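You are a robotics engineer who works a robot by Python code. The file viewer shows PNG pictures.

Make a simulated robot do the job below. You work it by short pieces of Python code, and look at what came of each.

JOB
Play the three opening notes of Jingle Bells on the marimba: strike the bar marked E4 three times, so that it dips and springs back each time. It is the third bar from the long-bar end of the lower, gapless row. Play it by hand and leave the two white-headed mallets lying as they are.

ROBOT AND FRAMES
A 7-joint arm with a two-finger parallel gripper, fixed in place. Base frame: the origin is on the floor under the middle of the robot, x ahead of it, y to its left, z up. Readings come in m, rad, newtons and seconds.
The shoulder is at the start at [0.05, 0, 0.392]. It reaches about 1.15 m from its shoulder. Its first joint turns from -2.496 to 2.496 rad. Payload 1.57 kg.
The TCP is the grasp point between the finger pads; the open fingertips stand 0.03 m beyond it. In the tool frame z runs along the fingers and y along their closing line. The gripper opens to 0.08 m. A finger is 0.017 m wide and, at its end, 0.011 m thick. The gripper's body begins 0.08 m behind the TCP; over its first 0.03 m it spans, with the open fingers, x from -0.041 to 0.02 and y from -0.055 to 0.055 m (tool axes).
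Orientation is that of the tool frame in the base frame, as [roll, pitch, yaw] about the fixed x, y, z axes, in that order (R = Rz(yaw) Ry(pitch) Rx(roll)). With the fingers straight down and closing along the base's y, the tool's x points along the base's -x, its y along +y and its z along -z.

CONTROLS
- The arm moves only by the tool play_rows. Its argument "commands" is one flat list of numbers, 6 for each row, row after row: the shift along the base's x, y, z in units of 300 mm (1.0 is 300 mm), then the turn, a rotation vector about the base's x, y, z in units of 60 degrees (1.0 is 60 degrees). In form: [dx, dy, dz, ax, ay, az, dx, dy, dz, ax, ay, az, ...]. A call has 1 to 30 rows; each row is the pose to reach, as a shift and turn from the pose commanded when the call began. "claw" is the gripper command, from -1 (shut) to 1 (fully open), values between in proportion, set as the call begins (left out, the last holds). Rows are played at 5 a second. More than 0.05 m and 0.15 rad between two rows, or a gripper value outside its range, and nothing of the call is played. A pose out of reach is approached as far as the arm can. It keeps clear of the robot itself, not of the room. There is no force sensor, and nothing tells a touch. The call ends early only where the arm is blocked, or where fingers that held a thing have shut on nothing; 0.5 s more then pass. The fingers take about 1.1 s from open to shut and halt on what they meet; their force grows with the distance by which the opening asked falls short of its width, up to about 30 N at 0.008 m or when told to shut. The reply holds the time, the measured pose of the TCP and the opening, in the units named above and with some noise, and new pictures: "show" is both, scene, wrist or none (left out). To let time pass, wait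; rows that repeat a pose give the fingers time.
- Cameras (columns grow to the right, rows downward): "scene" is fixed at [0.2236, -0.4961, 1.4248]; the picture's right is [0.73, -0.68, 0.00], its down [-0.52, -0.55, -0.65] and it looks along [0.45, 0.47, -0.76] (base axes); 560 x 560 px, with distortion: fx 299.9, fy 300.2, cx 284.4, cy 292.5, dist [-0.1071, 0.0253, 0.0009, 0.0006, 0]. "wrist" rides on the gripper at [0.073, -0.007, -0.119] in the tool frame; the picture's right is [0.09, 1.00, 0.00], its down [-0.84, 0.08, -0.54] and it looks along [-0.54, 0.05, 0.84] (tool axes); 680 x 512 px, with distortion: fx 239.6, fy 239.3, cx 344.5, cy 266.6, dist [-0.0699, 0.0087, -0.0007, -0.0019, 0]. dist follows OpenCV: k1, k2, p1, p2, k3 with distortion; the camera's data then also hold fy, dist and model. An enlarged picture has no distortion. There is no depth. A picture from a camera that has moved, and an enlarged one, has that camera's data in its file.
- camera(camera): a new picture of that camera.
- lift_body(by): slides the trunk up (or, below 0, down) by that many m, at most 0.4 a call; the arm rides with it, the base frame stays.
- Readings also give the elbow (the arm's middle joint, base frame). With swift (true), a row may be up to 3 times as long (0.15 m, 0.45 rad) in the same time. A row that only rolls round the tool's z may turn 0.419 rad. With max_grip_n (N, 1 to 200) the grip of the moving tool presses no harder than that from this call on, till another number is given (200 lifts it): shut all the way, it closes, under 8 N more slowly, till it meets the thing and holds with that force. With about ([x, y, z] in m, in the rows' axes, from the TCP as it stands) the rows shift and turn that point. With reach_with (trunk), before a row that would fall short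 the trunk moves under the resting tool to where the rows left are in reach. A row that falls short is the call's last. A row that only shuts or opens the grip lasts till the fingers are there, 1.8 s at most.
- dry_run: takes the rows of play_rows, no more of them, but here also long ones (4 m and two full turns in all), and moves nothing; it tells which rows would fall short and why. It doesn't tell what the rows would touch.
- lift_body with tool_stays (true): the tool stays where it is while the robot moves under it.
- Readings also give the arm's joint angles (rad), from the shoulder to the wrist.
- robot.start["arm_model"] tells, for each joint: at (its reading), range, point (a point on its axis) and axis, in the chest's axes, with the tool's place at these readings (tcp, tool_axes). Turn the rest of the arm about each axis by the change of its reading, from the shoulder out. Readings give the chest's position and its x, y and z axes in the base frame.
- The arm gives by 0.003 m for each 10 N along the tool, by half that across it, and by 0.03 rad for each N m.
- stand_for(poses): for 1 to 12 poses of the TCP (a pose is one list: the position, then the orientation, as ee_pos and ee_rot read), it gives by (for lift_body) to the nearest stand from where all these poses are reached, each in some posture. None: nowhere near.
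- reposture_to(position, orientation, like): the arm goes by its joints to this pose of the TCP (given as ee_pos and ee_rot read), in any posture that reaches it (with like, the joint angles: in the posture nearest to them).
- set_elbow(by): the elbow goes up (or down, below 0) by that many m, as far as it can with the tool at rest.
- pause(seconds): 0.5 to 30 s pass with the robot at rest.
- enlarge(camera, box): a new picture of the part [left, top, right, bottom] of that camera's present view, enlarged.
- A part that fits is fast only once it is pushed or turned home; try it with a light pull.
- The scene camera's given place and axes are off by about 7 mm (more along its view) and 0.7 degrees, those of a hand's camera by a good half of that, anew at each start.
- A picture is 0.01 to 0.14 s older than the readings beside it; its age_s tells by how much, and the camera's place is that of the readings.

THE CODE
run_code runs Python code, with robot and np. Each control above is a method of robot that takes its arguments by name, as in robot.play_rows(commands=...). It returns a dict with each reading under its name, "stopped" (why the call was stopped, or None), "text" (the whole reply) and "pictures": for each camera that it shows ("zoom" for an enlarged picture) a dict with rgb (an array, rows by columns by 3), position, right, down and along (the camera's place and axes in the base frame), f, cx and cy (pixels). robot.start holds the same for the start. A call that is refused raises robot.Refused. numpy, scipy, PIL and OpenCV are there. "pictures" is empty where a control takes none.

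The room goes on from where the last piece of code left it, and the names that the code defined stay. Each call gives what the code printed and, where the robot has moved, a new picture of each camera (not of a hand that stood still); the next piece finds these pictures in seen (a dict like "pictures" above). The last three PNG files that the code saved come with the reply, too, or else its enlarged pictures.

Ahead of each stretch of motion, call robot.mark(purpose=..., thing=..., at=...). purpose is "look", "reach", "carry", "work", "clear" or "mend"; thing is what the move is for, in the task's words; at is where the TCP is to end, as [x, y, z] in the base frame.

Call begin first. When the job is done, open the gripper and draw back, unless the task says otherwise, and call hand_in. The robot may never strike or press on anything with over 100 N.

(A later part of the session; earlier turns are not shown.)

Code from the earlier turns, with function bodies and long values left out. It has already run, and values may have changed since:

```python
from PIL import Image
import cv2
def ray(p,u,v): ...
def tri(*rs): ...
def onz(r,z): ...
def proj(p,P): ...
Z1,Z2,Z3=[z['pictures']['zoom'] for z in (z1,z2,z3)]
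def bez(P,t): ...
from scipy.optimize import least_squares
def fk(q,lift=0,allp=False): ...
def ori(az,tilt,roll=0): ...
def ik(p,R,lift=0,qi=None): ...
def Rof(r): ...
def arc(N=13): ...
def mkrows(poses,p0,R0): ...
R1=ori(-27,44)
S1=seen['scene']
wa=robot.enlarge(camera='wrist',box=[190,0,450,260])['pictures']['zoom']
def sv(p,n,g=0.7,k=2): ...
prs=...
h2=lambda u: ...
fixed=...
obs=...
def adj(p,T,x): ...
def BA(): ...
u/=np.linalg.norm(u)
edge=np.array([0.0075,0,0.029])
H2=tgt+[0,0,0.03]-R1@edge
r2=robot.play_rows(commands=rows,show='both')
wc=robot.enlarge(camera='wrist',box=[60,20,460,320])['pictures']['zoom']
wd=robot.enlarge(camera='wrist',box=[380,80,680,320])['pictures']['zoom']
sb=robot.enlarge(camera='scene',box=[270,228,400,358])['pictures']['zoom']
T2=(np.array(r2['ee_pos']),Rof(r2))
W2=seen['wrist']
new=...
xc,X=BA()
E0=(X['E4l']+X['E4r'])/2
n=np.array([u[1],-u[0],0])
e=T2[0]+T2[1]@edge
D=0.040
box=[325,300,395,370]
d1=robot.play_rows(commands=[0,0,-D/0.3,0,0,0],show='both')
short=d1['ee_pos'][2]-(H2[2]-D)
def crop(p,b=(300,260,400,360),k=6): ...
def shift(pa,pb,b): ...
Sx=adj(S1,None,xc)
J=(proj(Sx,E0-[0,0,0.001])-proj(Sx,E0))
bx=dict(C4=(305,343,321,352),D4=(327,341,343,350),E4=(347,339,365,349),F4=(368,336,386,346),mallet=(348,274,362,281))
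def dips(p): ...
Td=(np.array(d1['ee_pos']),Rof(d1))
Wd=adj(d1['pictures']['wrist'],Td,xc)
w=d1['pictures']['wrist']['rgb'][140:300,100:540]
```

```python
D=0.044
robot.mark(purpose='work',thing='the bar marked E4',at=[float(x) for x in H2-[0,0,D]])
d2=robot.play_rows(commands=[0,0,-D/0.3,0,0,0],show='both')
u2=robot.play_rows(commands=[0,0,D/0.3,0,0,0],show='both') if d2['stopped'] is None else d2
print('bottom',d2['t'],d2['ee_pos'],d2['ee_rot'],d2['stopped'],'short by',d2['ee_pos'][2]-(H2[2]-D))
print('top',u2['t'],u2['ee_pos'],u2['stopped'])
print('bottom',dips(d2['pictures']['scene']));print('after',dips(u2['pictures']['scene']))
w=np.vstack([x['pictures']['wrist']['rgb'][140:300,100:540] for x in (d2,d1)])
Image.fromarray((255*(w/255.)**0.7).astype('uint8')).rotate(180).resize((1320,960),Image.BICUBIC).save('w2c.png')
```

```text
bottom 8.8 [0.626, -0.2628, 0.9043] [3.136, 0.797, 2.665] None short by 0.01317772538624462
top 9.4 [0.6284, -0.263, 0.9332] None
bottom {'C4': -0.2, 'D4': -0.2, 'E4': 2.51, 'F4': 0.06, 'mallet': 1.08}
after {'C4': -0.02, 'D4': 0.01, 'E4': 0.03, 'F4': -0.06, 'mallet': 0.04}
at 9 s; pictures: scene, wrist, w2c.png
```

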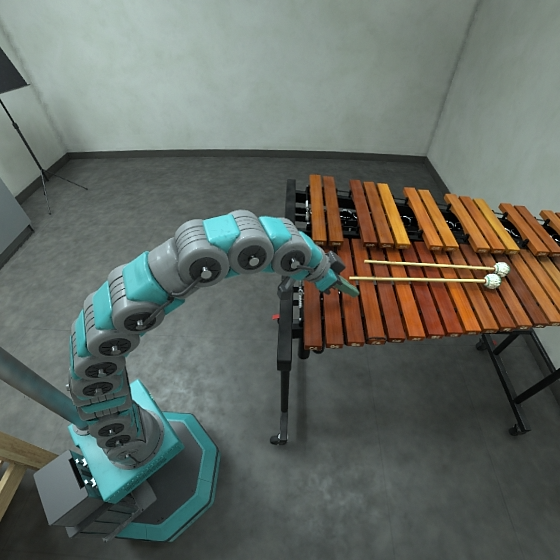

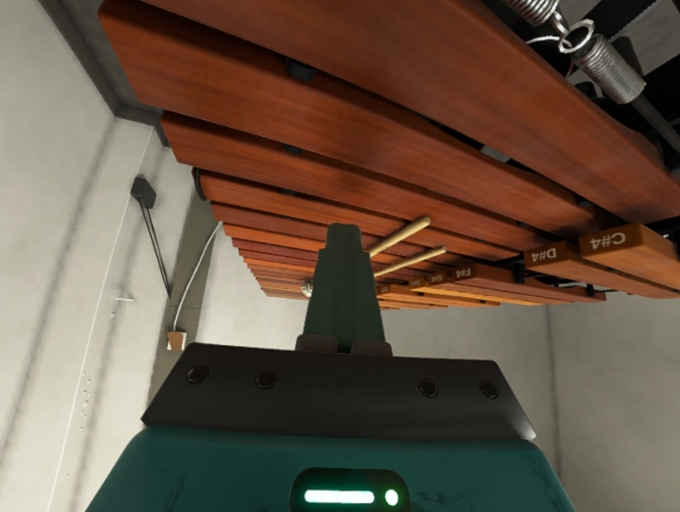

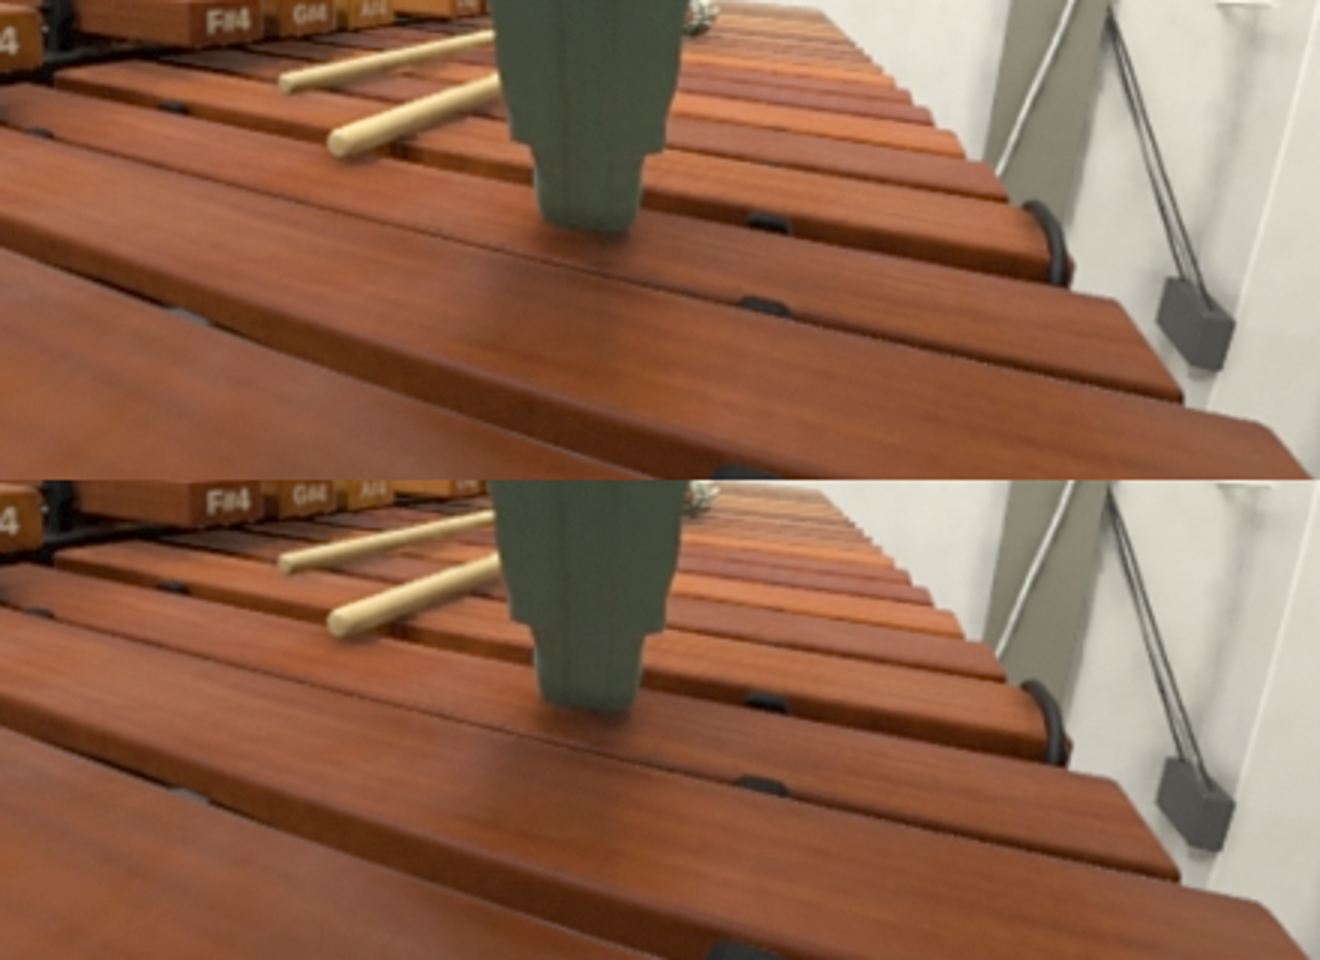

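```python
D=0.040
offs=[(0,0,0),(-0.018,0.009,0.03),(-0.048,0.025,0.054),(-0.078,0.04,0.07),(-0.095,0.049,0.077)]
back=[(H2+o,R1) for o in offs]
dr=robot.dry_run(commands=mkrows([(H2-[0,0,D],R1)]+back,H2,R1))['text'];print(dr)
if 'every row' in dr:
    robot.mark(purpose='work',thing='the bar marked E4',at=[float(x) for x in H2-[0,0,D]])
    d3=robot.play_rows(commands=[0,0,-D/0.3,0,0,0],show='both')
    print('bottom',d3['t'],d3['ee_pos'],d3['stopped'])
    if d3['stopped'] is None:
        robot.mark(purpose='clear',thing='the bar marked E4',at=[float(x) for x in back[-1][0]])
        u3=robot.play_rows(commands=mkrows(back,H2-[0,0,D],R1),claw=1,show='both');print(u3['text'])
        print('after',dips(u3['pictures']['scene']))
    print('bottom',dips(d3['pictures']['scene']))
    e=robot.camera(camera='scene')['pictures']['scene']
    Image.fromarray(np.vstack([np.array(crop(p,(270,230,540,365),4)) for p in (robot.start['pictures']['scene'],e)])).save('end.png')
```

```text
every row is in reach
bottom 10.0 [0.6269, -0.2628, 0.903] None
t: 11.4
ee_pos: [0.5314, -0.2148, 1.0125]
ee_rot: [-3.141, 0.771, 2.67]
gripper_width: 0.0795
joint angles: [0.269, 0.033, 0.038, 0.201, -0.192, 0.49, 0.106]
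elbow: [0.1728, -0.0578, 1.0922]
joints allow a turn about the tool's z of: [2.967, -3.142]
trunk travel left (down, up): [-0.182, 0.028]
chest position: [-0.0006, -0.0002, 0.5471]
chest axes: [[1.0, 0.0, -0.0006], [0.0, 1.0, -0.0004], [0.0006, 0.0004, 1.0]]
after {'C4': 0.18, 'D4': 0.45, 'E4': 0.56, 'F4': 0.23, 'mallet': 0.02}
bottom {'C4': -0.2, 'D4': -0.19, 'E4': 2.5, 'F4': 0.11, 'mallet': 1.09}
at 11 s; pictures: scene, wrist, end.png
```

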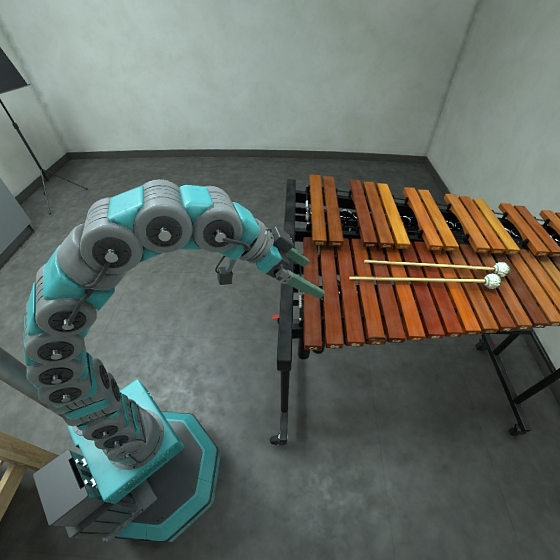

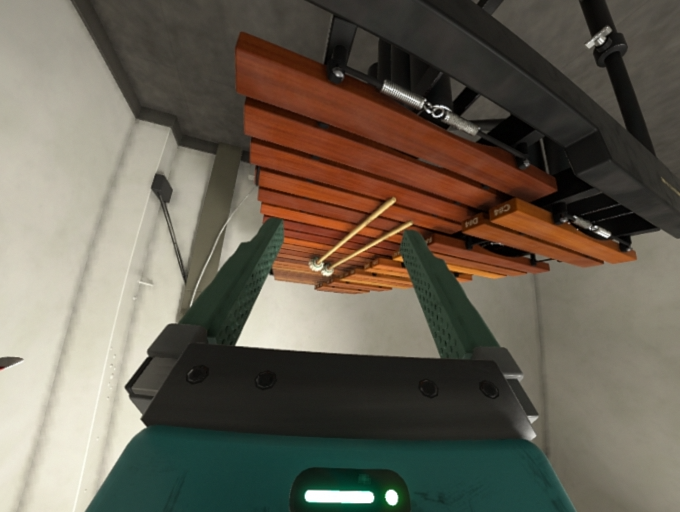

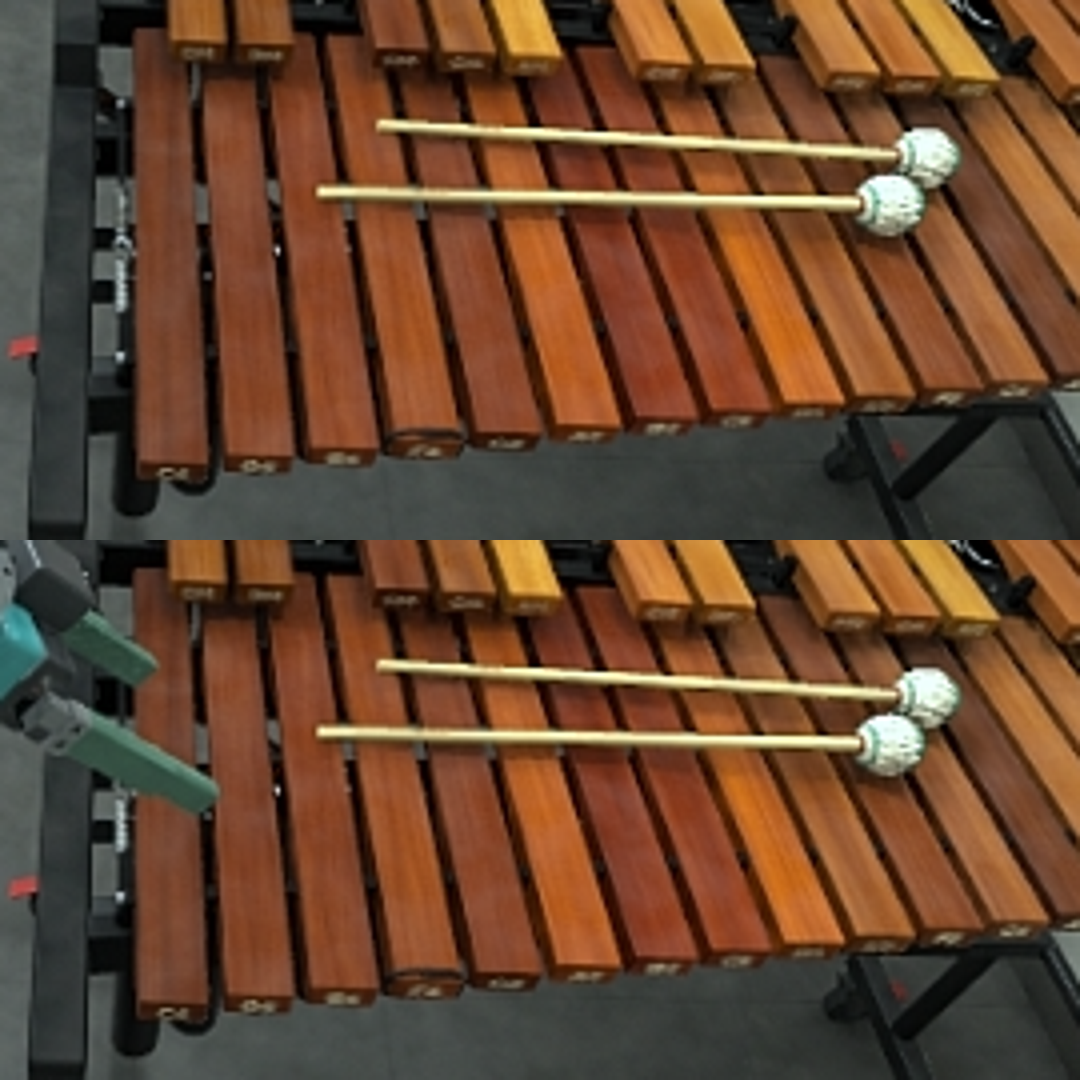

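```python
Ze=robot.enlarge(camera='scene',box=[295,290,385,380])['pictures']['zoom']
Jz=proj(Z2,E0-[0,0,0.001])-proj(Z2,E0)
for k,b in dict(C4=(80,343,140,370),D4=(212,333,272,360),E4=(343,322,402,348),F4=(472,312,530,338)).items():
    print(k,round(float(shift(Z2,Ze,b)@Jz/(Jz@Jz)),2),'mm')
```

```text
C4 0.0 mm
D4 0.0 mm
E4 0.0 mm
F4 -0.03 mm
at 11 s; pictures: 053_zoom.png
```

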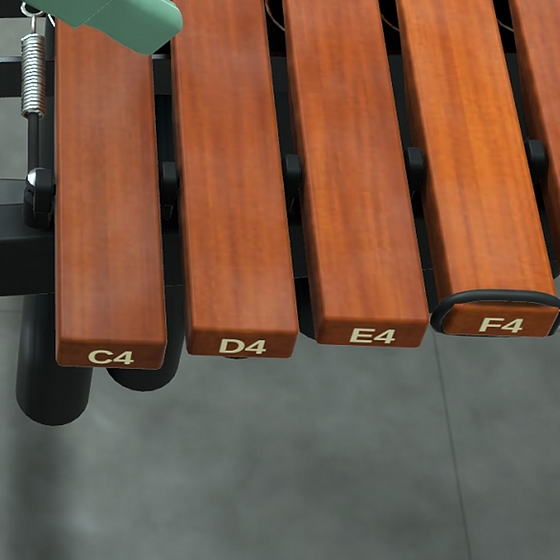

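Request:
hand_in()

```text
Handed in.
```

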